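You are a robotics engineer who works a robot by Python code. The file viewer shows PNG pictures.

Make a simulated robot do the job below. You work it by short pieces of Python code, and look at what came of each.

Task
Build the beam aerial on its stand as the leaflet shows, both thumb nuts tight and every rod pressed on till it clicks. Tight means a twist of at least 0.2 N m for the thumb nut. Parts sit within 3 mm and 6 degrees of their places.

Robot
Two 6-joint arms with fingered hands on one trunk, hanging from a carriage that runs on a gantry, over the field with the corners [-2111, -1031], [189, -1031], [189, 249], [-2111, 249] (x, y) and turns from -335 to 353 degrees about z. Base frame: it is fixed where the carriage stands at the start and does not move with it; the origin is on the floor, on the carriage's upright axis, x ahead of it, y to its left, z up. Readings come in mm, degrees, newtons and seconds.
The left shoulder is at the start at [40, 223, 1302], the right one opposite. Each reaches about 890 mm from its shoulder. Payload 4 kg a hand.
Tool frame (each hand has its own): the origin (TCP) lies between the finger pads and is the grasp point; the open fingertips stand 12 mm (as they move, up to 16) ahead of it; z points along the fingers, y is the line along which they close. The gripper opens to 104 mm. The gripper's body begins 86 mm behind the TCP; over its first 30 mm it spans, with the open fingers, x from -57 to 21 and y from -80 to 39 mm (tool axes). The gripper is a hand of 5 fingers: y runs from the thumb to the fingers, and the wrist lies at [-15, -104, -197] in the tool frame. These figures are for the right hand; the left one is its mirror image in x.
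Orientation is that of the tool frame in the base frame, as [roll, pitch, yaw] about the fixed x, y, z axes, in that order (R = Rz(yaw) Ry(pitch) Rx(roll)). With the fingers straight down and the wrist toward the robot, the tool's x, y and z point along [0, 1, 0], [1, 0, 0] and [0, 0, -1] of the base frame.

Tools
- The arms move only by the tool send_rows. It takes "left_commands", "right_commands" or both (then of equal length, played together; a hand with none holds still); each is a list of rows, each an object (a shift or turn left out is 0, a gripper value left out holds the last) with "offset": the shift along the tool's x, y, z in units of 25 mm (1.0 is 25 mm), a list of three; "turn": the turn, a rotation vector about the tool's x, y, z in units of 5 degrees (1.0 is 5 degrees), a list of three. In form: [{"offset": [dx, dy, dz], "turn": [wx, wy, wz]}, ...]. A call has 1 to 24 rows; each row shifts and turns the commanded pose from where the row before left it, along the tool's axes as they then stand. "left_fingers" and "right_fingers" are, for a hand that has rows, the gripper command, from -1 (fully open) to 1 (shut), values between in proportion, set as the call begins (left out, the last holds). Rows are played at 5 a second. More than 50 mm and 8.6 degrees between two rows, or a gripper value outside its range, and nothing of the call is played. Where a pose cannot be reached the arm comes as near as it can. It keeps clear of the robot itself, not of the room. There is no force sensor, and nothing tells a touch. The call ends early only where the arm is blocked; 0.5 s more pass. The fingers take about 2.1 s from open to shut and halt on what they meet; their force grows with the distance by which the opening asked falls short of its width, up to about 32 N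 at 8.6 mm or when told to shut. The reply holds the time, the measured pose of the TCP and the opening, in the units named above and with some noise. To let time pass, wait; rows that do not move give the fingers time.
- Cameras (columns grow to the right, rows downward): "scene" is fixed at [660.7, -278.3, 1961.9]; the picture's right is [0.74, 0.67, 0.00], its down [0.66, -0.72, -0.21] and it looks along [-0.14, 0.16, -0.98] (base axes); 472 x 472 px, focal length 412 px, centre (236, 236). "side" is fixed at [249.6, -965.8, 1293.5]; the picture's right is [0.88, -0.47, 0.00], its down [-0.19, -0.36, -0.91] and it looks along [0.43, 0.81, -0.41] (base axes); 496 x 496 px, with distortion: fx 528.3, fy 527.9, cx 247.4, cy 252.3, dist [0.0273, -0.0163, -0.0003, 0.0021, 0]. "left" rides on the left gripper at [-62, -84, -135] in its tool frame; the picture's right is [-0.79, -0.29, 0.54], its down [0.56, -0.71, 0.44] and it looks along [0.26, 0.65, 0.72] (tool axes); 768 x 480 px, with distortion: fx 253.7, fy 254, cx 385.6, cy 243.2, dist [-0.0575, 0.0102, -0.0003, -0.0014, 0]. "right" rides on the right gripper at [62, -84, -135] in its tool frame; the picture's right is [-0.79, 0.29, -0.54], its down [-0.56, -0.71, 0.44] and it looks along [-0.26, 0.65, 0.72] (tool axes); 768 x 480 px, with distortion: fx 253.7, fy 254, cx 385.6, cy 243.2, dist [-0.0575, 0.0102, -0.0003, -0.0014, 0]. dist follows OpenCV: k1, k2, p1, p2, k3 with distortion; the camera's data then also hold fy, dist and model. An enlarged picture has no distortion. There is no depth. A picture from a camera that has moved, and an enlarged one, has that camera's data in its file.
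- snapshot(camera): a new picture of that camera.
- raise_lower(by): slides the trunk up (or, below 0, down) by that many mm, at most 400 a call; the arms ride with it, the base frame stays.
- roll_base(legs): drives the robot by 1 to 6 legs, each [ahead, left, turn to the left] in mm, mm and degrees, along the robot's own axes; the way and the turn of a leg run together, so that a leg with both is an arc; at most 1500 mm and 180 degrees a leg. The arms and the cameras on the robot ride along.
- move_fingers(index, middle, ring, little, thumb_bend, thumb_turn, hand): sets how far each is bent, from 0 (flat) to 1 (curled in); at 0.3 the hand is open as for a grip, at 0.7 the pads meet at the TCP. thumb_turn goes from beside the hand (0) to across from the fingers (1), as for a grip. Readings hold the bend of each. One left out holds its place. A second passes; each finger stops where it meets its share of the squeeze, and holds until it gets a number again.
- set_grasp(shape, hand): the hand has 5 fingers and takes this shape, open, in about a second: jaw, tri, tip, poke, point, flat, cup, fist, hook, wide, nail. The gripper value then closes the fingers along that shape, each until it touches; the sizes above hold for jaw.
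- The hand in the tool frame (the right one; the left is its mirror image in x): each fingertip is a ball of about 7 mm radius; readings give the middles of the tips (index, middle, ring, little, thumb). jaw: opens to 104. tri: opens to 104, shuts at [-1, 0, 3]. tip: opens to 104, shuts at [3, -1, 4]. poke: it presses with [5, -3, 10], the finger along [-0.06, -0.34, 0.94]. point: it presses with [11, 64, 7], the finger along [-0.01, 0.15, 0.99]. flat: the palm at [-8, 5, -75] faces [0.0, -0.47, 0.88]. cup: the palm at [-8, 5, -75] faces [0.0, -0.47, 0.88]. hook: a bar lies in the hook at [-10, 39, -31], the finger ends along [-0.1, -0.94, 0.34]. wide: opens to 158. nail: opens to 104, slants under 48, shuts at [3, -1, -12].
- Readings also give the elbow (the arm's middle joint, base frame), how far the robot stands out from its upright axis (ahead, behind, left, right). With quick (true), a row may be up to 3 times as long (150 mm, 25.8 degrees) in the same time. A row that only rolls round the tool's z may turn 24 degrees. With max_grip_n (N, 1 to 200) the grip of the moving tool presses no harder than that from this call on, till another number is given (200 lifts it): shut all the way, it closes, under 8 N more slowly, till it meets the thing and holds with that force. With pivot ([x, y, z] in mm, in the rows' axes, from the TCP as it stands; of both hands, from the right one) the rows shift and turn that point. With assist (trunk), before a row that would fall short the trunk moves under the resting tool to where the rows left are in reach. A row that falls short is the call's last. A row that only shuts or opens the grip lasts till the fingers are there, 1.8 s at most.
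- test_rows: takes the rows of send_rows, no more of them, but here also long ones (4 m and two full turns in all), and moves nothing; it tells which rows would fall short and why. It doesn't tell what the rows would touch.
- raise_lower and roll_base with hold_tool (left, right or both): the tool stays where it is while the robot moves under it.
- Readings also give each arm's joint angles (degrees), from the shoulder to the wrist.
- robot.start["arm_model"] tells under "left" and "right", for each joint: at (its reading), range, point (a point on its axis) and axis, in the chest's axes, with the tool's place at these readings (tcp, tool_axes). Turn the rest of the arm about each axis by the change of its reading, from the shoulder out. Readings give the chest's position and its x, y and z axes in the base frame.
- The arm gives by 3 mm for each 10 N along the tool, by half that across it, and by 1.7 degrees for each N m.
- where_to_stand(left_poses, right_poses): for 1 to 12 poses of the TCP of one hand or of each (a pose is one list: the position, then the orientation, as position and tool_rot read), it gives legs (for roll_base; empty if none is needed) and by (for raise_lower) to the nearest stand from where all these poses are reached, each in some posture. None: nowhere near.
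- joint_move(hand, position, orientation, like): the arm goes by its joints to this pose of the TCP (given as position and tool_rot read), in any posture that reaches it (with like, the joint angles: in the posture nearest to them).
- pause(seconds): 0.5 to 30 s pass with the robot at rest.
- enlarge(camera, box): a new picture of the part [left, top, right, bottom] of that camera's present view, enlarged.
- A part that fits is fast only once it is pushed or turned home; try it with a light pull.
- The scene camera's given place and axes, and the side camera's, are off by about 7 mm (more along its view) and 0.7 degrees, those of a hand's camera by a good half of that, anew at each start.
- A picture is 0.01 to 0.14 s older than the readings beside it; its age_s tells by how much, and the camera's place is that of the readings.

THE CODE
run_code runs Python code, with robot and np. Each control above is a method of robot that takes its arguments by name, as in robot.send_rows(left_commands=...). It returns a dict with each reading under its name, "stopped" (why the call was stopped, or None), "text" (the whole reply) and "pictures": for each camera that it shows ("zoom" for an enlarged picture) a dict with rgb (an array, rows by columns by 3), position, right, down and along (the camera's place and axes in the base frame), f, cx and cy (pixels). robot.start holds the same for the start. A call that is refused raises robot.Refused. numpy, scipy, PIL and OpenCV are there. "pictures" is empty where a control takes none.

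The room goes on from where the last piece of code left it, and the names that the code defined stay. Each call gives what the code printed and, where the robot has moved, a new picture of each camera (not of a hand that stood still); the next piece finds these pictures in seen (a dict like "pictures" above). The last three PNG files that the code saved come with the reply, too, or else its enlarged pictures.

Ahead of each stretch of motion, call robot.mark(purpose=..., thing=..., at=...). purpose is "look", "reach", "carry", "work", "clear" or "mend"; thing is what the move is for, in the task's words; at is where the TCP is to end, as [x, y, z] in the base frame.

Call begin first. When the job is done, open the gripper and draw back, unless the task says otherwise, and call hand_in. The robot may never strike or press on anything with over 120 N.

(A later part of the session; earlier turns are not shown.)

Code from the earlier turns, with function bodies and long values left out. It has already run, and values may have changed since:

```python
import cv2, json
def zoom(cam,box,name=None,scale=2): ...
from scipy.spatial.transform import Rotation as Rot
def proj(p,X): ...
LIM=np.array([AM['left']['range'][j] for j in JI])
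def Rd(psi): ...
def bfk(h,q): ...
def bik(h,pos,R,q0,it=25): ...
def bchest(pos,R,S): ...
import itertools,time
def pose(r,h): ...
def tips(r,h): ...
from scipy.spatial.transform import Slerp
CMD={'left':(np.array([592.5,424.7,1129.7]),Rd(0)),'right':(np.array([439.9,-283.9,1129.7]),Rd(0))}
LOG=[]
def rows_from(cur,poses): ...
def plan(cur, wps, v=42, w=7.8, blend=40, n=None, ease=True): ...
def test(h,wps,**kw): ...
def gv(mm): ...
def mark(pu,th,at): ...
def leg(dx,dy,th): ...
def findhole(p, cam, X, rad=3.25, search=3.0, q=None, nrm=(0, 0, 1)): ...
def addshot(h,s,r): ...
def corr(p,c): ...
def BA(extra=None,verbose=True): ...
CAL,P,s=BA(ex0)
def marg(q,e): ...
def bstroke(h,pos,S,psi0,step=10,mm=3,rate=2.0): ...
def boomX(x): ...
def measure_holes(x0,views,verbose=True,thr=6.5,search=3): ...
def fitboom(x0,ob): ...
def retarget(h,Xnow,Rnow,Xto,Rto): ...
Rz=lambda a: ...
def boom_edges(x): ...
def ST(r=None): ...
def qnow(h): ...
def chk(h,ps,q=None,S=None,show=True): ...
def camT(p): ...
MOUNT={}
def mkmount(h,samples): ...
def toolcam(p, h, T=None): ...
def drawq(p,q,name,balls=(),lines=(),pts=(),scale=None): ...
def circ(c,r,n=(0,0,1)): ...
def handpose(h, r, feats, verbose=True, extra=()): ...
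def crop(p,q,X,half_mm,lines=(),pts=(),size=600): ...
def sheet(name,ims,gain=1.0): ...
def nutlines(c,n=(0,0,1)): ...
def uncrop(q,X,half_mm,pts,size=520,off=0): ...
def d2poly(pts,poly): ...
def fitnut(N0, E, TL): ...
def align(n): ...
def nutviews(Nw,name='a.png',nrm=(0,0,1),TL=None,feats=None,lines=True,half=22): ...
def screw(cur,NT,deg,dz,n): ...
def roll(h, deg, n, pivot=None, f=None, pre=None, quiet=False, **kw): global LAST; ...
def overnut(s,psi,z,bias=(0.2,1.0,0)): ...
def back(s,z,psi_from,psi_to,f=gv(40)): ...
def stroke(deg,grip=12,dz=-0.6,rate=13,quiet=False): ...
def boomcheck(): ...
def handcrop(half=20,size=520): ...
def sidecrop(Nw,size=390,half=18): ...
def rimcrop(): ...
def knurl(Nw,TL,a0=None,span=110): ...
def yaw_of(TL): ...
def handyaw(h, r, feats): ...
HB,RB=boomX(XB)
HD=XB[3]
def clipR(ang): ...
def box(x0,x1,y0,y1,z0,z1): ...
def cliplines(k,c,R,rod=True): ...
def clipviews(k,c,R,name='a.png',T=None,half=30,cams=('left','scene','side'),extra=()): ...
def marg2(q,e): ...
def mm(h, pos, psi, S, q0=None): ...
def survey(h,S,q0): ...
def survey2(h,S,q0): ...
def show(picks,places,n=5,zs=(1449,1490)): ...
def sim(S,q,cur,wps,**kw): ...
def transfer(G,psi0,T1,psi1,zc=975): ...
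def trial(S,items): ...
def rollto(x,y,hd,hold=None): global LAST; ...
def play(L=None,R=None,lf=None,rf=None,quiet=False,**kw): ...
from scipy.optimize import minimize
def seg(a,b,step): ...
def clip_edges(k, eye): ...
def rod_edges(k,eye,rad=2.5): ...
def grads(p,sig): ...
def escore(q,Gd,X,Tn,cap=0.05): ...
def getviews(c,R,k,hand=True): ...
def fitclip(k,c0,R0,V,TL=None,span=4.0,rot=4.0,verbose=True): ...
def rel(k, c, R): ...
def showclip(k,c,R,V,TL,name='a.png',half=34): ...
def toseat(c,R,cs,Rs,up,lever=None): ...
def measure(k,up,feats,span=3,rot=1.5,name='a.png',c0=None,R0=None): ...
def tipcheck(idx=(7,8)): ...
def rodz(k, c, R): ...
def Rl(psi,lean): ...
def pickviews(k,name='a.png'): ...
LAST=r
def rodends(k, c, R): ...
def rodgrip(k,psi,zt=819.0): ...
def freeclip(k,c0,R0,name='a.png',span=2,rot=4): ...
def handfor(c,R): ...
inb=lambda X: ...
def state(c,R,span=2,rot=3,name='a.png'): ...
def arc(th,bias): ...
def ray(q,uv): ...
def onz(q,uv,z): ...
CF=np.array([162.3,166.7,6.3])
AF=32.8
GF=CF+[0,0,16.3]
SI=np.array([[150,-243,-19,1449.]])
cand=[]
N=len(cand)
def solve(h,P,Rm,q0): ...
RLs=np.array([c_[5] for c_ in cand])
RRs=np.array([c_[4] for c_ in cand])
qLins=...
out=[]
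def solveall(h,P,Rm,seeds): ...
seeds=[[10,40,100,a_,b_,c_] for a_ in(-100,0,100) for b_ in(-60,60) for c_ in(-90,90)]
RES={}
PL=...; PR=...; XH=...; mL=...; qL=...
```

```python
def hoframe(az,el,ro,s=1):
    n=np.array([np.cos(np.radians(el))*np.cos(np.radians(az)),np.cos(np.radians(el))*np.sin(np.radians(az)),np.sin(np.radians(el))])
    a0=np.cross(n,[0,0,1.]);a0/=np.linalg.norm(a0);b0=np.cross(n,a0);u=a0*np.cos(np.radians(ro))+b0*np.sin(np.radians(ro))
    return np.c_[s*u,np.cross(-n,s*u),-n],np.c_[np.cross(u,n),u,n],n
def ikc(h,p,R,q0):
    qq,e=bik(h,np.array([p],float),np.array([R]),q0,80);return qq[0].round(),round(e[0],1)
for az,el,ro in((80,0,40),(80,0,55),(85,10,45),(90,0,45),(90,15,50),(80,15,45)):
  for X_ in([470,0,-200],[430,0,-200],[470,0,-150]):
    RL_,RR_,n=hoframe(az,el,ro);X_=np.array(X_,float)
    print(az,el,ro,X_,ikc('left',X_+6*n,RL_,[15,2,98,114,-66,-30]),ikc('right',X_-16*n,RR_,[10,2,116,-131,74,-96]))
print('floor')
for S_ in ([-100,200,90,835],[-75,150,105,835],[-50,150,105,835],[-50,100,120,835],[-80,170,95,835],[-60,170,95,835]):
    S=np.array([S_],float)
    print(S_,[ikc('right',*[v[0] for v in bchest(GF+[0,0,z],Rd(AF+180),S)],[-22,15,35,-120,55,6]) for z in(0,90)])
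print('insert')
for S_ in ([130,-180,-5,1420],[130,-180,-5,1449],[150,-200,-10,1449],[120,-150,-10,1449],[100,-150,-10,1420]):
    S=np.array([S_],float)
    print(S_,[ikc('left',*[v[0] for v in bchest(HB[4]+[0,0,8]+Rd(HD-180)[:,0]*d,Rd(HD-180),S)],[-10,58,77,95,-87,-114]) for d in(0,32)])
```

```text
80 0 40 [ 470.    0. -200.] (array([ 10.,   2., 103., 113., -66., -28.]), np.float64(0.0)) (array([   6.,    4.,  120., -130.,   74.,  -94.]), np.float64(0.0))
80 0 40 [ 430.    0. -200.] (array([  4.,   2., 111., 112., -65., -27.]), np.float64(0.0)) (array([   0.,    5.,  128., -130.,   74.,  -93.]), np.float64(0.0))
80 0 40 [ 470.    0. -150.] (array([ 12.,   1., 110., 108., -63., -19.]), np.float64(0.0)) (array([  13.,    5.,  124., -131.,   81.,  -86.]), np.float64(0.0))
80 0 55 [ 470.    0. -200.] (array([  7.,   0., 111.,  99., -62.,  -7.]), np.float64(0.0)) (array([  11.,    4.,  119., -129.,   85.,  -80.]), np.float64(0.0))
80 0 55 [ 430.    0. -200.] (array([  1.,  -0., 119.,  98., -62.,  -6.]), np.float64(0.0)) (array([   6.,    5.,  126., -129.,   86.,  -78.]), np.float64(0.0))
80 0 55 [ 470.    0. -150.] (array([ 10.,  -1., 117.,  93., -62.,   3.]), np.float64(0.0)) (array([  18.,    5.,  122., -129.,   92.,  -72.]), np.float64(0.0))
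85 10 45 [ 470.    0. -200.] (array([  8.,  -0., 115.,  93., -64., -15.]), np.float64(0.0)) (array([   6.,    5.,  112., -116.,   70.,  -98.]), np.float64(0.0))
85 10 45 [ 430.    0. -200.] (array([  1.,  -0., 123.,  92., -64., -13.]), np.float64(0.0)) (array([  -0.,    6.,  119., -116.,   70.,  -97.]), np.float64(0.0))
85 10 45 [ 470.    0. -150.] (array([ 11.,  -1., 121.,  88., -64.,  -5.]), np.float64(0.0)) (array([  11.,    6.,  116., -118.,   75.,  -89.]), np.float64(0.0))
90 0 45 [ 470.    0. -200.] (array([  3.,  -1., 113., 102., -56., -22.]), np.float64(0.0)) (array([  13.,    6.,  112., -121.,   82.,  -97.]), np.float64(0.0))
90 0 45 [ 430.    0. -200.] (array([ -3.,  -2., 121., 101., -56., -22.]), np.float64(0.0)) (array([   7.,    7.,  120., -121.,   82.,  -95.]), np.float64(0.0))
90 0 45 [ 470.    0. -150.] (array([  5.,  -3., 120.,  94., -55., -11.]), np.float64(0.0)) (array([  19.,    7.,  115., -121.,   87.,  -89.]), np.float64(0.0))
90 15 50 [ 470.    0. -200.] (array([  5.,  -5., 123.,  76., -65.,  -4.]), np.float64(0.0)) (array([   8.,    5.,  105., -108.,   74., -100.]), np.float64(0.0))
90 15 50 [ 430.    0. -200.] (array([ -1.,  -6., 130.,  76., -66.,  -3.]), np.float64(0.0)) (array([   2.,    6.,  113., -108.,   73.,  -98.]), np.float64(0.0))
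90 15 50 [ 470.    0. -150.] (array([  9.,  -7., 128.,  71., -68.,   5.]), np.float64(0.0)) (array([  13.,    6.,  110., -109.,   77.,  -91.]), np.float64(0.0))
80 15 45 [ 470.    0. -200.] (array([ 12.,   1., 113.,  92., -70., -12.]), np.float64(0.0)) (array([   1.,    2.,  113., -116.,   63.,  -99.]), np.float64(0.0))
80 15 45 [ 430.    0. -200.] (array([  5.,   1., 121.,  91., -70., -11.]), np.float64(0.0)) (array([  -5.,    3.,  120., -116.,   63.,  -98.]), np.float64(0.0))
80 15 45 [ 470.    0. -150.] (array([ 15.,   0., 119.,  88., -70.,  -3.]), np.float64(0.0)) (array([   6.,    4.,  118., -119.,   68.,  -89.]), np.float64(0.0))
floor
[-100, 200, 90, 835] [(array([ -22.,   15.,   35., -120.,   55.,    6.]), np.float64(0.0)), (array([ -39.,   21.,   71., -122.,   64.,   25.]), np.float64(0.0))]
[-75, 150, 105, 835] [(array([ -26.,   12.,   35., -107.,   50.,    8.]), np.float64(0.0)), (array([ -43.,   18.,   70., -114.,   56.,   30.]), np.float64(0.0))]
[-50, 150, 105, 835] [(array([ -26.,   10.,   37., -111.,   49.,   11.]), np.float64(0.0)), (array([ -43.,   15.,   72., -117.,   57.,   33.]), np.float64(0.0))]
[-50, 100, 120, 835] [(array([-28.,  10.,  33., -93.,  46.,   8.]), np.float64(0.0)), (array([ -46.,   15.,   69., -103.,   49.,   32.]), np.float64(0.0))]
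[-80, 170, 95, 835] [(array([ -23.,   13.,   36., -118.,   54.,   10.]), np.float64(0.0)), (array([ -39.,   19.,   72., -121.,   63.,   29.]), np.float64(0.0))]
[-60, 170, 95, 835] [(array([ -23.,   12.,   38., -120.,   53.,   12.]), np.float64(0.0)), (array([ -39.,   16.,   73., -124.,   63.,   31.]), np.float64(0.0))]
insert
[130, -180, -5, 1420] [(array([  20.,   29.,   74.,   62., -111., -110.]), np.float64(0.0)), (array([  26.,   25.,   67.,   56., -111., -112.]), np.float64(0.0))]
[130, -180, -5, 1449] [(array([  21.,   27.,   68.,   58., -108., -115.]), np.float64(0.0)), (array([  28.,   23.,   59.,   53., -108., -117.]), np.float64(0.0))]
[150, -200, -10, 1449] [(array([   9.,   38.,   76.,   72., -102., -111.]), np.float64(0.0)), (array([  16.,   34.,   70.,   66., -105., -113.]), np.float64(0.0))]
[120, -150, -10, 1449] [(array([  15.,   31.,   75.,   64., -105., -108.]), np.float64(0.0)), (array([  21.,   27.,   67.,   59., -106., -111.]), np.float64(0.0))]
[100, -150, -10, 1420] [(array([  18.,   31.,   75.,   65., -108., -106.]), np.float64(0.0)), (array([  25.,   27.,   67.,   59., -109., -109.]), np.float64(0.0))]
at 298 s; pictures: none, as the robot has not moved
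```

```python
RLc,RRc,nc=hoframe(80,0,45)
def fromchest(p,R,S=None):
    S=(ST() if S is None else S)[0];Rw=Rz(S[2]);return S[[0,1,3]]+Rw@np.array(p,float),Rw@R
PW,RW=fromchest([430,130,-200],RLc)
p0,R0=CMD['left'];sl=Slerp([0,1],Rot.from_matrix([R0,RW]))
wp=[(p0+[0,0,80],R0),(0.5*(p0+PW)+[-20,0,50],sl(0.5).as_matrix()),(PW,RW)]
ps=plan(CMD['left'],wp);Q,E=chk('left',ps);print(Q[:,1].min())
SF=np.array([[-30,160,100,830.]]);print([ikc('right',*[v[0] for v in bchest(GF+[0,0,z],Rd(AF+180),SF)],[-22,15,35,-120,55,6]) for z in(0,90)])
mark('mend','green rod',PW)
r=play(L=ps,lf=gv(34))
mark('mend','green rod',GF+[0,0,90])
r=rollto(-30,160,100)
print(LAST['text'][-200:])
```

```text
left 16 rows; max err 0.0 min margin [69. 52. 37. 20.  6. 56.] min|J6| 59.0 max step 8.0 end [  3.  29. 107. 139. -59. -32.]
28.714670711049376
[(array([ -26.,    9.,   42., -119.,   51.,   16.]), np.float64(0.0)), (array([ -41.,   13.,   75., -125.,   60.,   35.]), np.float64(0.0))]
left pos [ 602.4 -259.6 1248.5] err [ 2.76 -1.24 -0.8 ] rerr [0.1  0.18 0.14] gap 34.3 q [  3.  28. 107. 138. -59. -31.]
stopped None t 301.3 chest [150.7, -242.4, 1449.3]
stopped None [[ -42.2   161.8   100.38 1449.7 ]] [-245.5, 564.1, 1248.6] [159.0, 646.5, 1279.3]
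3.6, 161.9, 100.2]
stands out: [516.0, 94.0, 455.0, 551.0]
chest position: [-42.2, 161.8, 1449.7]
chest axes: [[-0.1801, 0.9837, 0.0002], [-0.9837, -0.1801, 0.0], [0.0, -0.0002, 1.0]]
cut short: leg 1
at 307 s; pictures: scene, right, left, side
```

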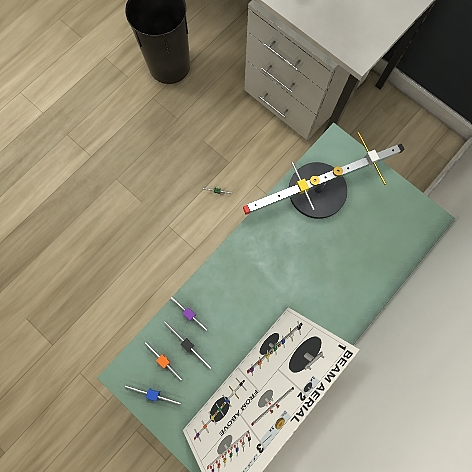

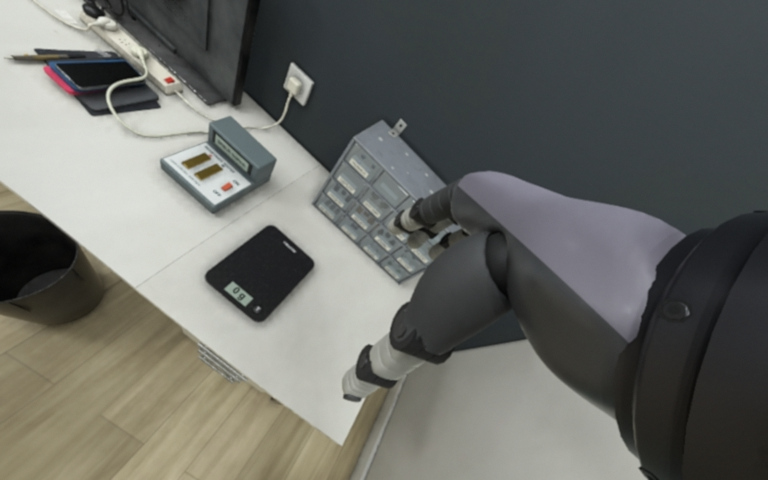

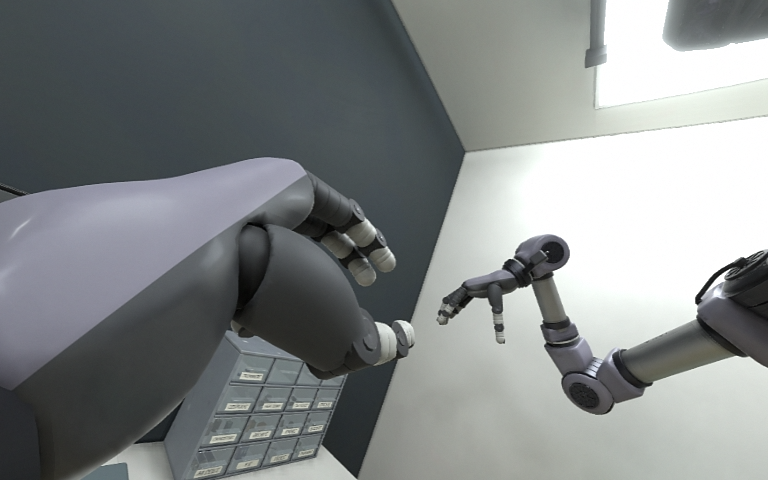

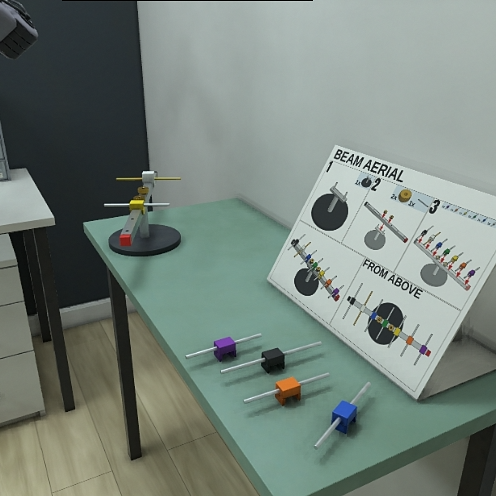

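```python
pr=seen['right'];qr=toolcam(pr,'right',pose(LAST,'right'));qs_=corr(seen['scene'],CAL['scene'])
def rayd(q,uv):
    K=np.array([[q['f'],0,q['cx']],[0,q.get('fy',q['f']),q['cy']],[0,0,1]]);x=cv2.undistortPoints(np.array([[uv]],float),K,np.array(q.get('dist',[0]*5),float))[0,0]
    return q['along']+x[0]*q['right']+x[1]*q['down']
d1=rayd(qr,(343,445));d2=rayd(qs_,(360,79));t=np.linalg.lstsq(np.c_[d1,-d2],qs_['position']-qr['position'],rcond=None)[0];C=qr['position']+d1*t[0];print('corner',C,qs_['position']+d2*t[1])
for uv in((137,288),(0,183),(260,322),(215,213),(60,92)):
    d=rayd(qr,uv);print(uv,(qr['position']+d*(C[2]-qr['position'][2])/d[2]).round())
# bin rim
for uv in((128,0),(187,8),(160,28)):
    print('bin rim if z 350/450',onz(qs_,uv,350).round(),onz(qs_,uv,450).round())
print('bin foot',onz(qs_,(168,83),0).round(),onz(qs_,(189,68),0).round(),onz(qs_,(151,68),0).round())
d1=rayd(qr,(78,247));print([ (qr['position']+d1*(z-qr['position'][2])/d1[2]).round() for z in(300,400,500)])
print(LAST['left_elbow'],LAST['right_elbow'])
def skel(h,q,S):
    p,R,L,AX=bfk(h,np.array([q],float));Rw=Rz(S[0,2]);W=lambda X:S[0,[0,1,3]]+Rw@X
    return dict(elbow=W(L[0,2]).round(),wrist=W(L[0,4]).round(),tcp=W(p[0]).round(),cam=W(p[0]+R[0]@MOUNT[h][0]).round())
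print(skel('left',qnow('left'),ST()))
```

```text
corner [445.83 613.24 740.6 ] [438.12 604.87 735.97]
(137, 288) [-122.  613.  741.]
(0, 183) [-432.  607.  741.]
(260, 322) [109. 713. 741.]
(215, 213) [-170.  844.  741.]
(60, 92) [-613.  814.  741.]
bin rim if z 350/450 [-669.  490.  350.] [-586.  443.  450.]
bin rim if z 350/450 [-441.  640.  350.] [-372.  583.  450.]
bin rim if z 350/450 [-458.  483.  350.] [-388.  435.  450.]
bin foot [-437.  436.    0.] [-416.  575.    0.] [-566.  439.    0.]
[array([-493.,  639.,  300.]), array([-439.,  631.,  400.]), array([-385.,  623.,  500.])]
[-438.8, 182.3, 1149.6] [386.1, 429.7, 1259.5]
{'elbow': array([-438.,  178., 1149.]), 'wrist': array([-444.,  499., 1165.]), 'tcp': array([-247.,  564., 1249.]), 'cam': array([-372.,  466., 1235.])}
at 307 s; pictures: none, as the robot has not moved
```

```python
S=ST();DZ=S[0,3]-830
HOV=GF+[0,0,80]
pr0,Rr0=CMD['right']
wpR=[(np.array([215,500,1010.]),Rd(140)),(np.array([200,310,810.]),Rd(188)),(HOV+[0,0,DZ],Rd(AF+180))]
psR=plan(CMD['right'],wpR,blend=120);QR,E=chk('right',psR)
for q_ in QR[::2]:print(q_.round(),skel('right',q_,S))
PW2,RW2=fromchest([315,150,-165],RLc)
psL=plan(CMD['left'],[(PW2,RW2)],n=10);QL,E=chk('left',psL);print(skel('left',QL[-1],S))
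B=np.array(list(itertools.product((-24,58),(-68,74),(-129,11))));print((PW2+B@RW2.T).max(0),(PW2+B@RW2.T).min(0))
print(robot.test_rows(left_commands=rows_from(CMD['left'],psL+[psL[-1]]*(len(psR)-len(psL))),right_commands=rows_from(CMD['right'],psR))['text'])
```

```text
right 20 rows; max err 558.9 min margin [24. 37. 14. 31. 13.  0.] min|J6| 21.0 max step 19.0 end [ -22.   14.   55. -124.   63. -172.]
[  25.   51.  128. -127.  102. -152.] {'elbow': array([ 412.,  408., 1268.]), 'wrist': array([ 201.,  538., 1457.]), 'tcp': array([ 163.,  636., 1260.]), 'cam': array([ 119.,  536., 1397.])}
[   1.   72.  130. -119.   69. -153.] {'elbow': array([ 486.,  333., 1344.]), 'wrist': array([ 233.,  508., 1388.]), 'tcp': array([ 177.,  598., 1191.]), 'cam': array([ 152.,  492., 1327.])}
[ -26.   95.  130. -125.   34. -145.] {'elbow': array([ 499.,  344., 1466.]), 'wrist': array([ 262.,  482., 1318.]), 'tcp': array([ 192.,  560., 1121.]), 'cam': array([ 186.,  451., 1258.])}
[ -40.   92.  125. -129.   21. -158.] {'elbow': array([ 502.,  335., 1441.]), 'wrist': array([ 287.,  455., 1250.]), 'tcp': array([ 204.,  520., 1053.]), 'cam': array([ 217.,  412., 1189.])}
[ -41.   67.  114. -103.   29. -172.] {'elbow': array([ 494.,  235., 1329.]), 'wrist': array([ 305.,  438., 1189.]), 'tcp': array([ 184.,  477., 1005.]), 'cam': array([ 207.,  418., 1168.])}
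[ -37.   50.  103.  -96.   44. -172.] {'elbow': array([ 449.,  183., 1255.]), 'wrist': array([ 318.,  436., 1129.]), 'tcp': array([174., 448., 959.]), 'cam': array([ 216.,  436., 1128.])}
[ -32.   38.   92.  -98.   56. -172.] {'elbow': array([ 401.,  165., 1205.]), 'wrist': array([ 319.,  430., 1065.]), 'tcp': array([166., 414., 904.]), 'cam': array([ 218.,  439., 1069.])}
[ -27.   29.   80. -106.   65. -172.] {'elbow': array([ 355.,  164., 1169.]), 'wrist': array([ 306.,  420., 1000.]), 'tcp': array([152., 373., 844.]), 'cam': array([ 205.,  431., 1001.])}
[ -25.   22.   69. -114.   67. -172.] {'elbow': array([ 315.,  161., 1146.]), 'wrist': array([281., 392., 941.]), 'tcp': array([133., 322., 788.]), 'cam': array([179., 404., 936.])}
[ -22.   16.   58. -123.   65. -172.] {'elbow': array([ 278.,  163., 1131.]), 'wrist': array([249., 358., 890.]), 'tcp': array([111., 270., 738.]), 'cam': array([148., 369., 876.])}
left 10 rows; max err 46.7 min margin [ 49.  52.  21.   0.  57. 114.] min|J6| 48.0 max step 5.0 end [-17.  55. 123. 164. -48. -58.]
{'elbow': array([-543.,   84., 1254.]), 'wrist': array([-455.,  384., 1196.]), 'tcp': array([-247.,  447., 1251.]), 'cam': array([-373.,  349., 1252.])}
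[-235.05  538.04 1354.  ] [-376.08  378.74 1195.6 ]
left hand would fall short: row 8, 9, 10 (row 8: joint 4 at its end (1 is at the shoulder); short by 6.0 mm and 0.0 degrees; another posture of the arm reaches the last pose; with assist the robot looks for a place from which the rows are in reach)
right hand would fall short: row 8, 9, 10, 11, 12, 13, 14, 15, 16, 17, 18, 19, 20 (row 8: joint 6 at its end (1 is at the shoulder); short by 19.0 mm and 3.0 degrees; another posture of the arm reaches the last pose; with assist the robot looks for a place from which the rows are in reach)
left fingertips at the last pose, as now bent (base frame): [[-243.0, 456.0, 1307.0], [-243.0, 468.0, 1294.0], [-303.0, 457.0, 1261.0], [-309.0, 467.0, 1248.0], [-244.0, 427.0, 1267.0]]
right fingertips at the last pose, as now bent (base frame): [[118.0, 125.0, 718.0], [106.0, 142.0, 717.0], [95.0, 160.0, 721.0], [85.0, 182.0, 739.0], [211.0, 198.0, 719.0]]
at 307 s; pictures: scene, side
```

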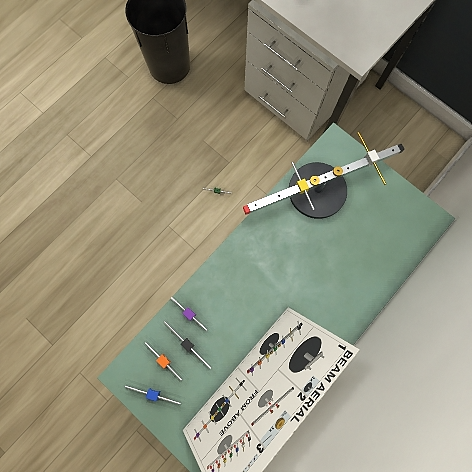

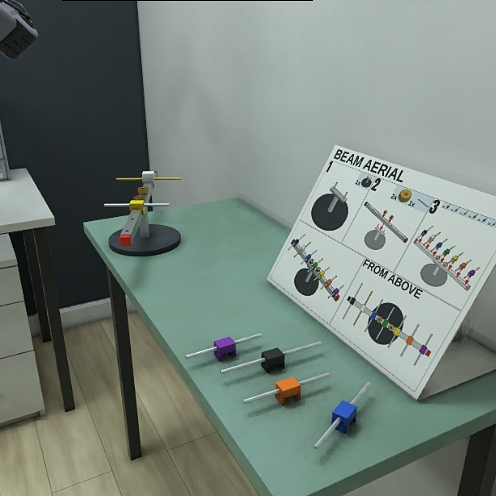

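```python
def jpath(h,qs,S=None,endpose=None):
    # rows along a joint-space path from the present joints; the model's offset at the start (and end) is blended out
    S=ST() if S is None else S;Rw=Rz(S[0,2]);Qw=np.array([qnow(h)]+list(qs),float);k=len(Qw)-1;t=np.linspace(0,k,300)
    from scipy.interpolate import PchipInterpolator
    Qd=PchipInterpolator(np.arange(k+1),Qw)(t) if k>1 else Qw[0]+np.outer(t,Qw[1]-Qw[0])
    p,R,_,_=bfk(h,Qd);p=S[0,[0,1,3]]+p@Rw.T;R=Rw@R;f=t/k
    d0=CMD[h][0]-p[0];w0=Rot.from_matrix(CMD[h][1]@R[0].T).as_rotvec()
    d1=np.zeros(3) if endpose is None else endpose[0]-p[-1];w1=np.zeros(3) if endpose is None else Rot.from_matrix(endpose[1]@R[-1].T).as_rotvec()
    p=p+np.outer(1-f,d0)+np.outer(f,d1);R=Rot.from_rotvec(np.outer(1-f,w0)+np.outer(f,w1)).as_matrix()@R
    Rr=Rot.from_matrix(R);cst=np.r_[0,np.cumsum(np.maximum(np.linalg.norm(np.diff(p,axis=0),axis=1)/44,np.degrees((Rr[:-1].inv()*Rr[1:]).magnitude())/8.0))]
    n=max(4,int(np.ceil(cst[-1]+1.2)));wg=np.ones(n);wg[0]=.55;wg[-1]=.4;wg[-2]=.85;idx=np.searchsorted(cst,np.cumsum(wg)/wg.sum()*cst[-1]-1e-9).clip(0,299)
    return [(p[i],R[i]) for i in idx],Qd[idx]
endR=(HOV+[0,0,DZ],Rd(AF+180))
qe,e=bik('right',*bchest(*endR,S),[-41,13,75,-125,60,35],60);print(qe.round(),e)
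psR,QdR=jpath('right',[qe[0]],endpose=endR);QR,E=chk('right',psR)
for q_ in QR[::2]:print(q_.round(),skel('right',q_,S))
for ql in ([-14,22,122,125,-59,-31],[-12,16,124,120,-59,-31],[-10,15,124,130,-70,-31]):
    psL,QdL=jpath('left',[ql]);QL,E=chk('left',psL);print(skel('left',QL[-1],S),(psL[-1][0]+B@psL[-1][1].T).max(0).round(),(psL[-1][0]+B@psL[-1][1].T).min(0).round())
```

```text
[[ -41.   14.   72. -122.   59.   32.]] [0.]
right 35 rows; max err 0.0 min margin [25. 37. 18. 34.  7. 23.] min|J6| 59.0 max step 6.0 end [ -41.   14.   72. -122.   59.   32.]
[  30.   46.  126. -130.  108. -149.] {'elbow': array([ 386.,  429., 1256.]), 'wrist': array([ 193.,  552., 1468.]), 'tcp': array([ 153.,  647., 1269.]), 'cam': array([ 108.,  557., 1412.])}
[  25.   44.  122. -130.  105. -137.] {'elbow': array([ 379.,  415., 1237.]), 'wrist': array([ 196.,  569., 1436.]), 'tcp': array([ 137.,  649., 1236.]), 'cam': array([ 104.,  584., 1395.])}
[  21.   42.  119. -129.  102. -126.] {'elbow': array([ 373.,  399., 1219.]), 'wrist': array([ 199.,  583., 1402.]), 'tcp': array([ 123.,  649., 1202.]), 'cam': array([ 105.,  610., 1372.])}
[  16.   39.  115. -129.   99. -114.] {'elbow': array([ 367.,  381., 1203.]), 'wrist': array([ 202.,  592., 1364.]), 'tcp': array([ 111.,  648., 1167.]), 'cam': array([ 112.,  634., 1342.])}
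[  12.   38.  112. -128.   96. -103.] {'elbow': array([ 361.,  363., 1189.]), 'wrist': array([ 205.,  596., 1325.]), 'tcp': array([ 103.,  644., 1132.]), 'cam': array([ 123.,  653., 1306.])}
[   7.   36.  109. -128.   93.  -92.] {'elbow': array([ 355.,  342., 1176.]), 'wrist': array([ 208.,  595., 1285.]), 'tcp': array([  97.,  638., 1096.]), 'cam': array([ 138.,  666., 1264.])}
[   3.   34.  105. -127.   90.  -80.] {'elbow': array([ 349.,  321., 1165.]), 'wrist': array([ 212.,  589., 1243.]), 'tcp': array([  95.,  628., 1057.]), 'cam': array([ 156.,  670., 1215.])}
[  -1.   32.  102. -127.   87.  -69.] {'elbow': array([ 344.,  298., 1156.]), 'wrist': array([ 215.,  578., 1201.]), 'tcp': array([  96.,  614., 1016.]), 'cam': array([ 176.,  664., 1163.])}
[  -6.   30.   99. -126.   84.  -58.] {'elbow': array([ 338.,  273., 1150.]), 'wrist': array([ 219.,  561., 1159.]), 'tcp': array([ 99., 594., 973.]), 'cam': array([ 198.,  647., 1108.])}
[ -10.   28.   96. -126.   81.  -48.] {'elbow': array([ 333.,  250., 1145.]), 'wrist': array([ 223.,  540., 1121.]), 'tcp': array([104., 569., 933.]), 'cam': array([ 218.,  620., 1056.])}
[ -14.   26.   92. -125.   78.  -37.] {'elbow': array([ 327.,  226., 1142.]), 'wrist': array([ 226.,  514., 1083.]), 'tcp': array([111., 537., 893.]), 'cam': array([ 236.,  581., 1007.])}
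[ -18.   24.   89. -125.   75.  -27.] {'elbow': array([ 321.,  201., 1142.]), 'wrist': array([ 229.,  484., 1048.]), 'tcp': array([119., 499., 854.]), 'cam': array([253., 533., 962.])}
[ -22.   22.   86. -124.   72.  -16.] {'elbow': array([ 315.,  175., 1144.]), 'wrist': array([ 233.,  446., 1014.]), 'tcp': array([129., 450., 816.]), 'cam': array([267., 473., 922.])}
[ -26.   21.   83. -124.   69.   -6.] {'elbow': array([ 310.,  152., 1147.]), 'wrist': array([235., 408., 987.]), 'tcp': array([137., 401., 786.]), 'cam': array([275., 412., 893.])}
[ -30.   19.   80. -124.   66.    5.] {'elbow': array([ 304.,  127., 1153.]), 'wrist': array([238., 365., 962.]), 'tcp': array([146., 342., 759.]), 'cam': array([280., 343., 872.])}
[ -34.   17.   77. -123.   64.   15.] {'elbow': array([ 298.,  103., 1160.]), 'wrist': array([240., 317., 942.]), 'tcp': array([154., 277., 739.]), 'cam': array([281., 272., 860.])}
[ -38.   15.   74. -123.   61.   26.] {'elbow': array([ 291.,   79., 1170.]), 'wrist': array([241., 267., 926.]), 'tcp': array([160., 209., 726.]), 'cam': array([276., 200., 857.])}
[ -41.   14.   72. -122.   59.   32.] {'elbow': array([ 288.,   66., 1176.]), 'wrist': array([242., 236., 920.]), 'tcp': array([162., 167., 722.]), 'cam': array([271., 159., 859.])}
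left 5 rows; max err 0.0 min margin [ 52.  45.  22.  28.  56. 141.] min|J6| 59.0 max step 5.0 end [-14.  22. 122. 125. -59. -31.]
{'elbow': array([-387.,   91., 1133.]), 'wrist': array([-376.,  412., 1131.]), 'tcp': array([-170.,  473., 1193.]), 'cam': array([-300.,  380., 1196.])} [-151.  571. 1272.] [-307.  406. 1103.]
left 5 rows; max err 0.0 min margin [ 54.  39.  20.  28.  56. 141.] min|J6| 59.0 max step 5.0 end [-12.  16. 124. 120. -59. -31.]
{'elbow': array([-355.,  105., 1120.]), 'wrist': array([-354.,  426., 1145.]), 'tcp': array([-151.,  490., 1213.]), 'cam': array([-277.,  392., 1207.])} [-135.  583. 1295.] [-288.  424. 1124.]
left 5 rows; max err 0.0 min margin [ 56.  38.  20.  27.  45. 141.] min|J6| 60.0 max step 4.0 end [-10.  15. 124. 130. -70. -31.]
{'elbow': array([-351.,  117., 1117.]), 'wrist': array([-342.,  436., 1157.]), 'tcp': array([-139.,  445., 1251.]), 'cam': array([-282.,  379., 1222.])} [-109.  560. 1324.] [-277.  384. 1161.]
at 307 s; pictures: none, as the robot has not moved
```

```python
psL,QdL=jpath('left',[[-16,16,126,130,-72,-31]]);print((psL[-1][0]+B@psL[-1][1].T).max(0).round(),skel('left',QdL[-1],S))
psL=plan(CMD['left'],[psL[-1]],n=10)
mark('mend','green rod',HOV)
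r=robot.set_grasp(shape='tri',hand='right');LAST=r
print(robot.test_rows(left_commands=rows_from(CMD['left'],psL+[psL[-1]]*14),right_commands=rows_from(CMD['right'],psR[:24]))['text'][:300])
r=play(L=psL,R=psR,rf=gv(50))
print(LAST['left_position'],LAST['left_elbow'],LAST['trunk travel left (down, up)'],LAST['stands out'])
```

```text
[ -99.  530. 1303.] {'elbow': array([-351.,   83., 1123.]), 'wrist': array([-337.,  403., 1140.]), 'tcp': array([-133.,  408., 1231.]), 'cam': array([-279.,  348., 1208.])}
every row is in reach
left fingertips at the last pose, as now bent (base frame): [[-127.0, 417.0, 1254.0], [-123.0, 430.0, 1242.0], [-183.0, 437.0, 1208.0], [-187.0, 449.0, 1195.0], [-134.0, 392.0, 1211.0]]
right fingertips at the last pose, as now bent (base frame): [[129.0, 431.0, 793.0], [111.0,
left pos [-131.9  409.1 1230.3] err [ 0.63  0.63 -0.34] rerr [-0.28 -0.    0.12] gap 34.3 q [-16.  16. 126. 130. -71. -31.]
right pos [160.6 165.8 720.6] err [-1.7 -0.9 -1.7] rerr [ 0.14 -0.03 -0.  ] gap 49.2 q [ -41.   14.   72. -122.   59.   32.]
stopped None t 315.5 chest [-42.2, 161.7, 1449.7]
[-131.9, 409.1, 1230.3] [-350.2, 82.5, 1121.8] [-622.0, 178.0] [351.0, 227.0, 383.0, 389.0]
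at 315 s; pictures: scene, right, left, side
```

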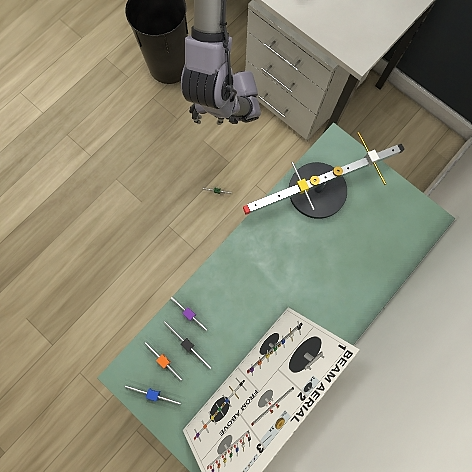

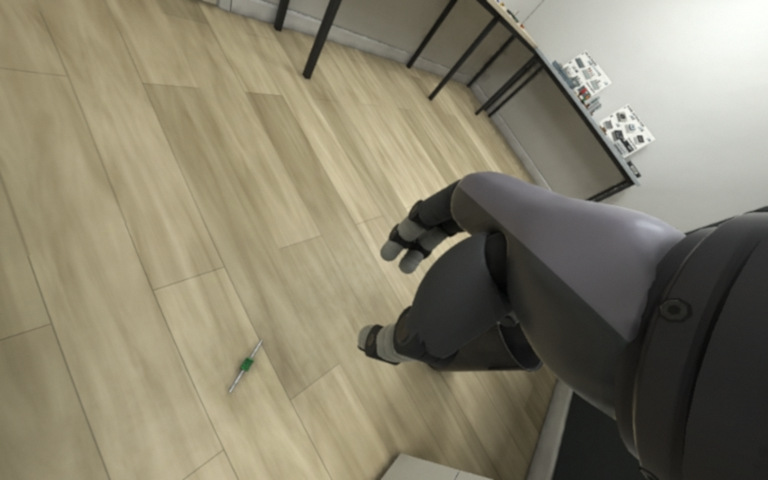

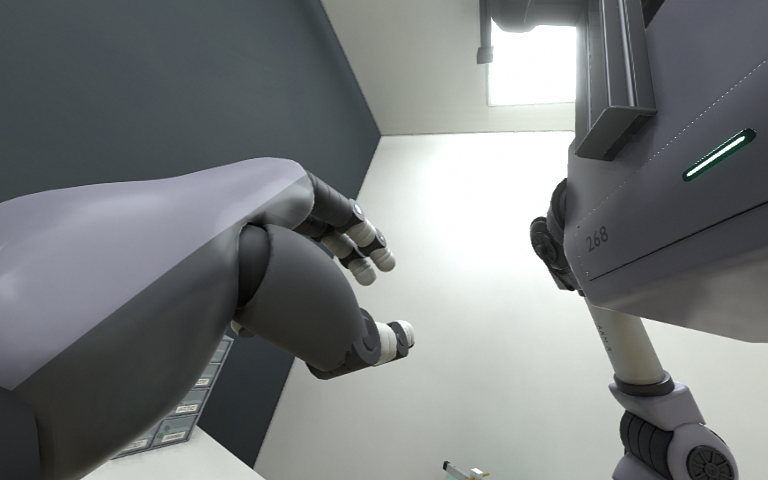

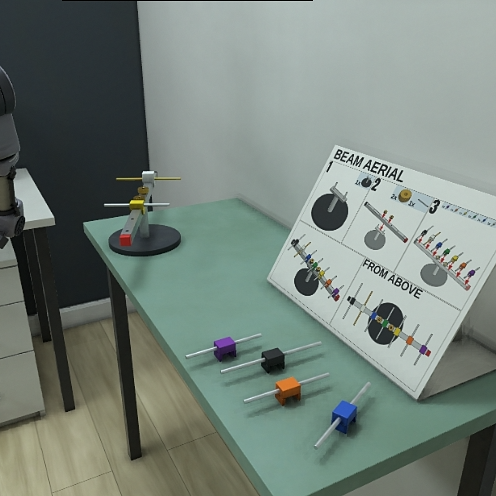

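```python
def trunk(by,**kw):
    global LAST
    r=robot.raise_lower(by=by,**kw);LAST=r;LOG.append({k:v for k,v in r.items() if k!='pictures'})
    for h in('left','right'):CMD[h]=pose(r,h)
    print('stopped',r['stopped'],ST(),r['left_position'],r['right_position'],r['text'][-40:]);return r
r=trunk(-400)
if not r['stopped']: r=trunk(-219)
pr=robot.snapshot(camera='right')['pictures']['right'];T=pose(LAST,'right');u,v=proj(toolcam(pr,'right',T),CF);print(u,v)
pz=zoom('right',[int(u-128),int(v-80),int(u+128),int(v+80)]);qz=toolcam(pz,'right',T)
RF=Rz(AF)@np.diag([1,-1,-1.])
sheet('a.png',[crop(pz,qz,CF,90,cliplines('green',CF,RF),[],760),crop(pz,qz,CF,30,cliplines('green',CF,RF),[],760)],1.0)
```

```text
stopped None [[ -42.    161.3   100.38 1049.2 ]] [-133.2, 408.6, 831.3] [160.0, 164.8, 321.4] -0.9836, -0.1802, 0.0], [0.0, 0.0, 1.0]]
stopped None [[-40.9  162.3  100.38 829.9 ]] [-132.8, 408.0, 611.5] [159.8, 165.7, 103.2] 836, -0.1802, 0.0], [0.0, -0.0001, 1.0]]
330.53760614576765 322.33930186542364
at 324 s; pictures: scene, right, left, side, a.png
```

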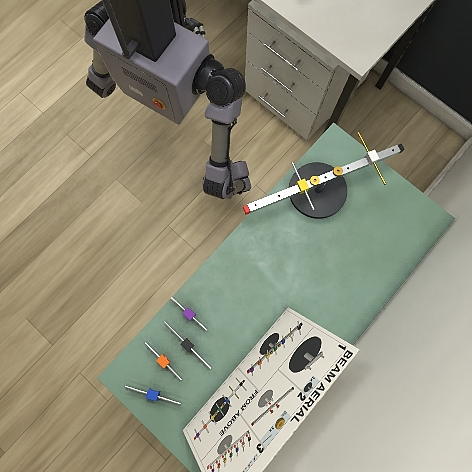

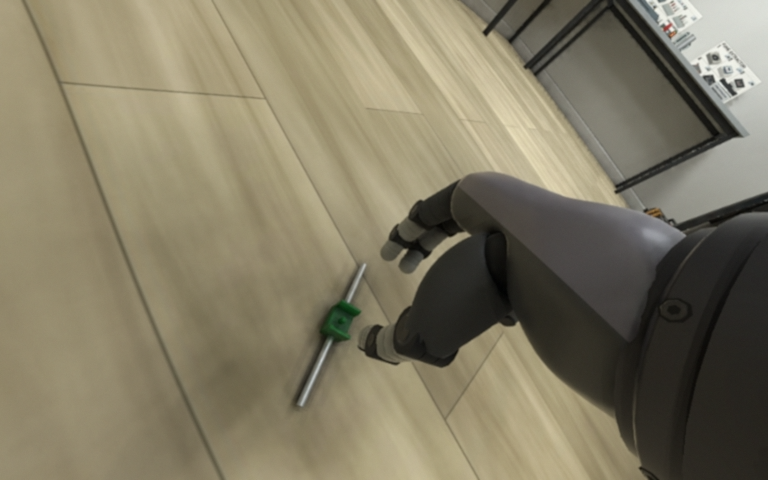

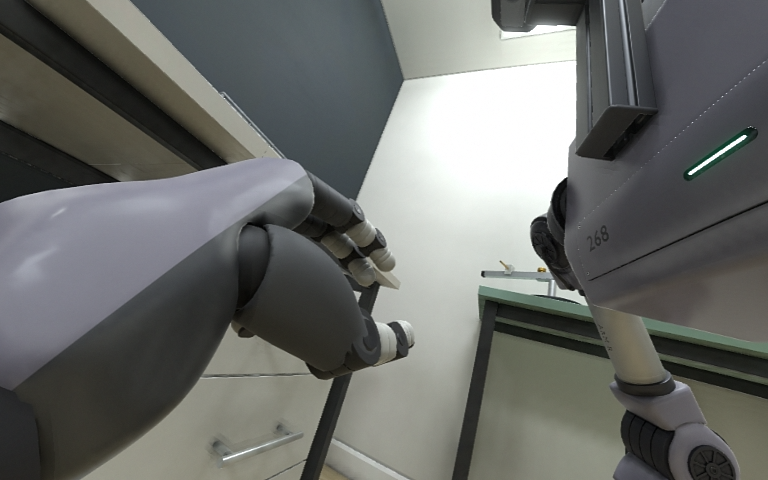

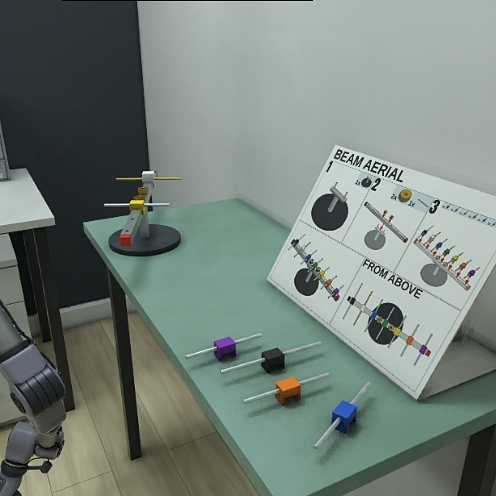

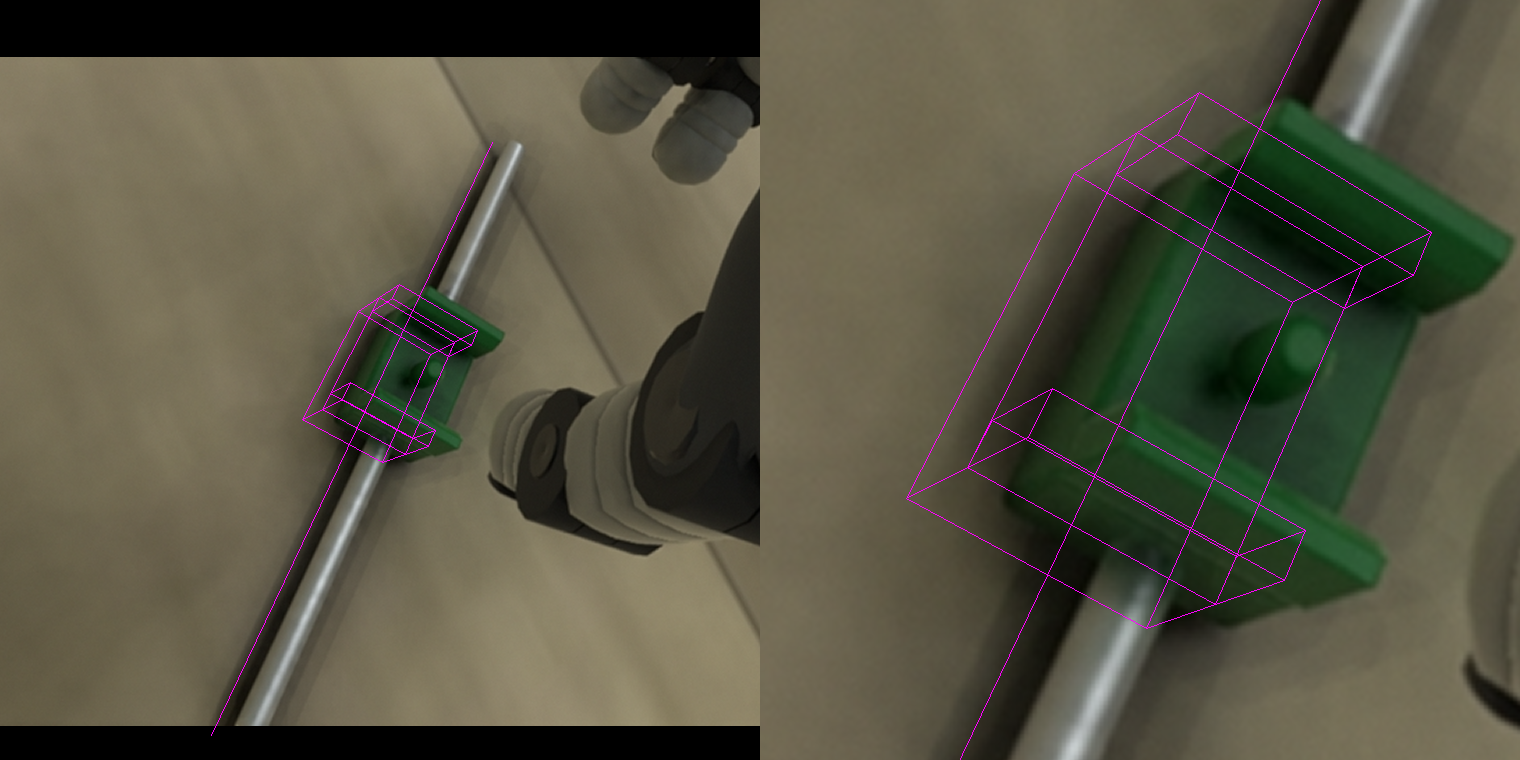

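```python
def up_edges(eye):
    # edges seen from the legs' side (clip frame)
    hx,hy,top,bot,foot=14.2,10.85,6.2,-7.0,-19.1;sx=np.sign(eye[0]);sy=np.sign(eye[1]);E=[]
    E+=[([-hx+1,sy*hy,top],[hx-1,sy*hy,top]),([sx*hx,-hy+1,top],[sx*hx,-4,top]),([sx*hx,4,top],[sx*hx,hy-1,top])]
    for s in(-1,1):E+=[([s*hx,-hy,foot],[s*hx,hy,foot]),([s*12.4,-hy,foot],[s*12.4,hy,foot])]
    for x,y in((-sx*hx,sy*hy),(sx*hx,-sy*hy)):E.append(([x,y,top-1],[x,y,foot+.5]))
    E+=[([-10.5,y,bot],[10.5,y,bot]) for y in(-hy,hy)]+[([-sx*10.5,-sy*hy,bot],[-sx*10.5,-sy*hy,foot+3])]
    X,Tn=zip(*[seg(a,b,1.0) for a,b in E]);return np.vstack(X),np.vstack(Tn)
def fitfloor(c0,a0,span=8,zfree=True):
    T=pose(LAST,'right');pr=robot.snapshot(camera='right')['pictures']['right'];qb=toolcam(pr,'right',T)
    R0=Rz(a0)@np.diag([1,-1,-1.]);uv=proj(qb,np.array([c0+R0@[s*80,0,0] for s in(-1,1)]));m=uv.mean(0);hh=max(abs(uv[0,1]-uv[1,1])/2+14,60)
    m[1]=min(m[1],480-hh);p=zoom('right',[int(m[0]-hh*1.6),int(m[1]-hh),int(m[0]+hh*1.6),int(m[1]+hh)]);q=toolcam(p,'right',T)
    eye=R0.T@(q['position']-c0);Xc,Tc=up_edges(eye);Xr,Tr=rod_edges('green',eye);X=np.vstack([Xc,Xr]);Tn=np.vstack([Tc,Tr]);s=q['f']/((c0-q['position'])@q['along'])
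    Gs=[grads(p,0.6*s),grads(p,0.25*s)]
    def sc(x,l):
        R=Rz(a0+x[3])@np.diag([1,-1,-1.]);return escore(q,Gs[l],c0+x[:3]+X@R.T,Tn@R.T)
    g=np.arange(-span,span+.1,1);D=np.array(list(itertools.product(g,g,(-4,-2,0,2,4) if zfree else (0,),(-1,0,1))));x=D[np.argmax([sc(d,0) for d in D])].astype(float)
    for l in(0,1):x=minimize(lambda y:-sc(y,l),x,method='Nelder-Mead',options=dict(initial_simplex=np.vstack([x,x+0.6*np.eye(4)]),xatol=.01,fatol=.01)).x
    c=c0+x[:3];R=Rz(a0+x[3])@np.diag([1,-1,-1.]);print('clip',c,'heading',a0+x[3],'score',round(sc(x,1)),'in tool',T[1].T@(c-T[0]))
    t=tips(LAST,'right');Bl=[circ(t[i],rad,t[i]-q['position']) for i,rad in((0,7),(1,7),(4,7.5))]
    Lr=cliplines('green',c,R,rod=False)+[circ(c+R@[s_*74,0,0],2.6,R[:,0]) for s_ in(-1,1)]+Bl
    sheet('a.png',[crop(p,q,c,100,Lr,[],760),crop(p,q,0.5*(c+T[0]),45,Lr,[],760)],1.1)
    return c,a0+x[3],T
cF,aF,T=fitfloor(CF,AF)
print(LAST['right_fingertips'])
```

```text
clip [156.02 170.57   5.69] heading 32.77399934099875 score 158 in tool [-5.81  0.69 97.53]
[[7.8, 31.6, 4.4], [-9.9, 31.0, 3.8], [-26.3, -6.7, -54.8], [-41.8, -9.9, -62.4], [-0.4, -33.1, 2.9]]
at 324 s; pictures: a.png
```

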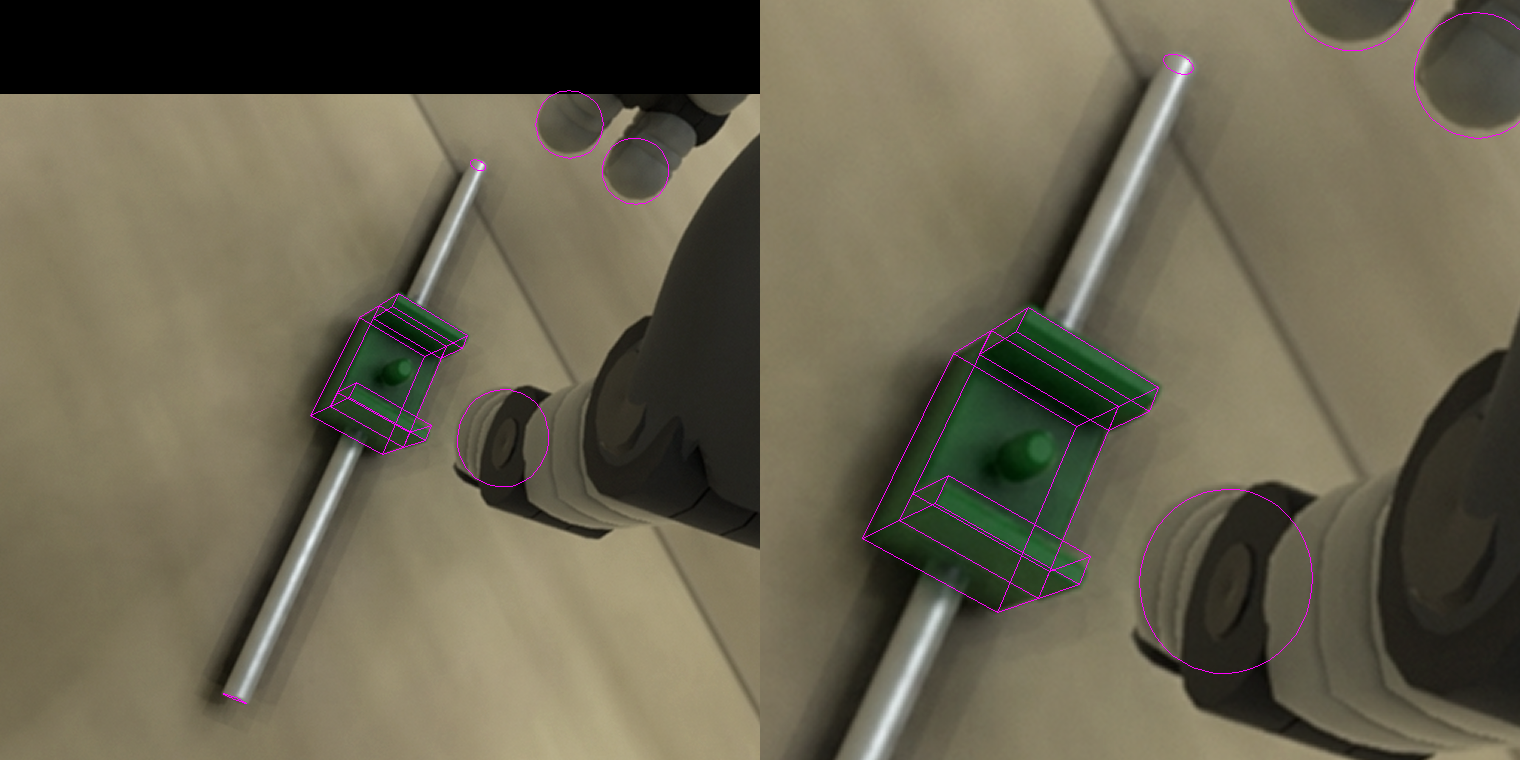

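```python
WANT=np.array([-1.7,-0.7,15.6])
Rf=Rd(aF+180);Gf=CMD['right'][0]+T[1]@(T[1].T@(cF-T[0])-WANT)
mark('mend','green rod',Gf)
ps=plan(CMD['right'],[(Gf+[0,0,45],Rf),(Gf+[0,0,18],Rf)],v=18);chk('right',ps+[(Gf,Rf)])
r=play(R=ps,rf=gv(44))
cF,aF,T=fitfloor(cF,aF,span=4)
print(LAST['right_fingertips'])
```

```text
right 6 rows; max err 0.0 min margin [ 27.  32.  39.  41.  57. 141.] min|J6| 51.0 max step 8.0 end [ -26.    9.   41. -118.   51.   15.]
right pos [158.5 168.3  36.3] err [ 2.13 -0.41 -2.98] rerr [-0.2  -0.25 -0.17] gap 43.9 q [ -29.   10.   48. -120.   53.   20.]
stopped None t 325.5 chest [-41.1, 162.3, 829.9]
clip [157.76 169.72   5.42] heading 33.10979770628132 score 123 in tool [-1.75 -0.09 30.87]
[[8.7, 29.4, 4.1], [-10.8, 29.2, 3.3], [-26.4, -8.2, -55.8], [-41.5, -10.1, -60.8], [-0.2, -29.4, 3.3]]
at 325 s; pictures: scene, right, side, a.png
```

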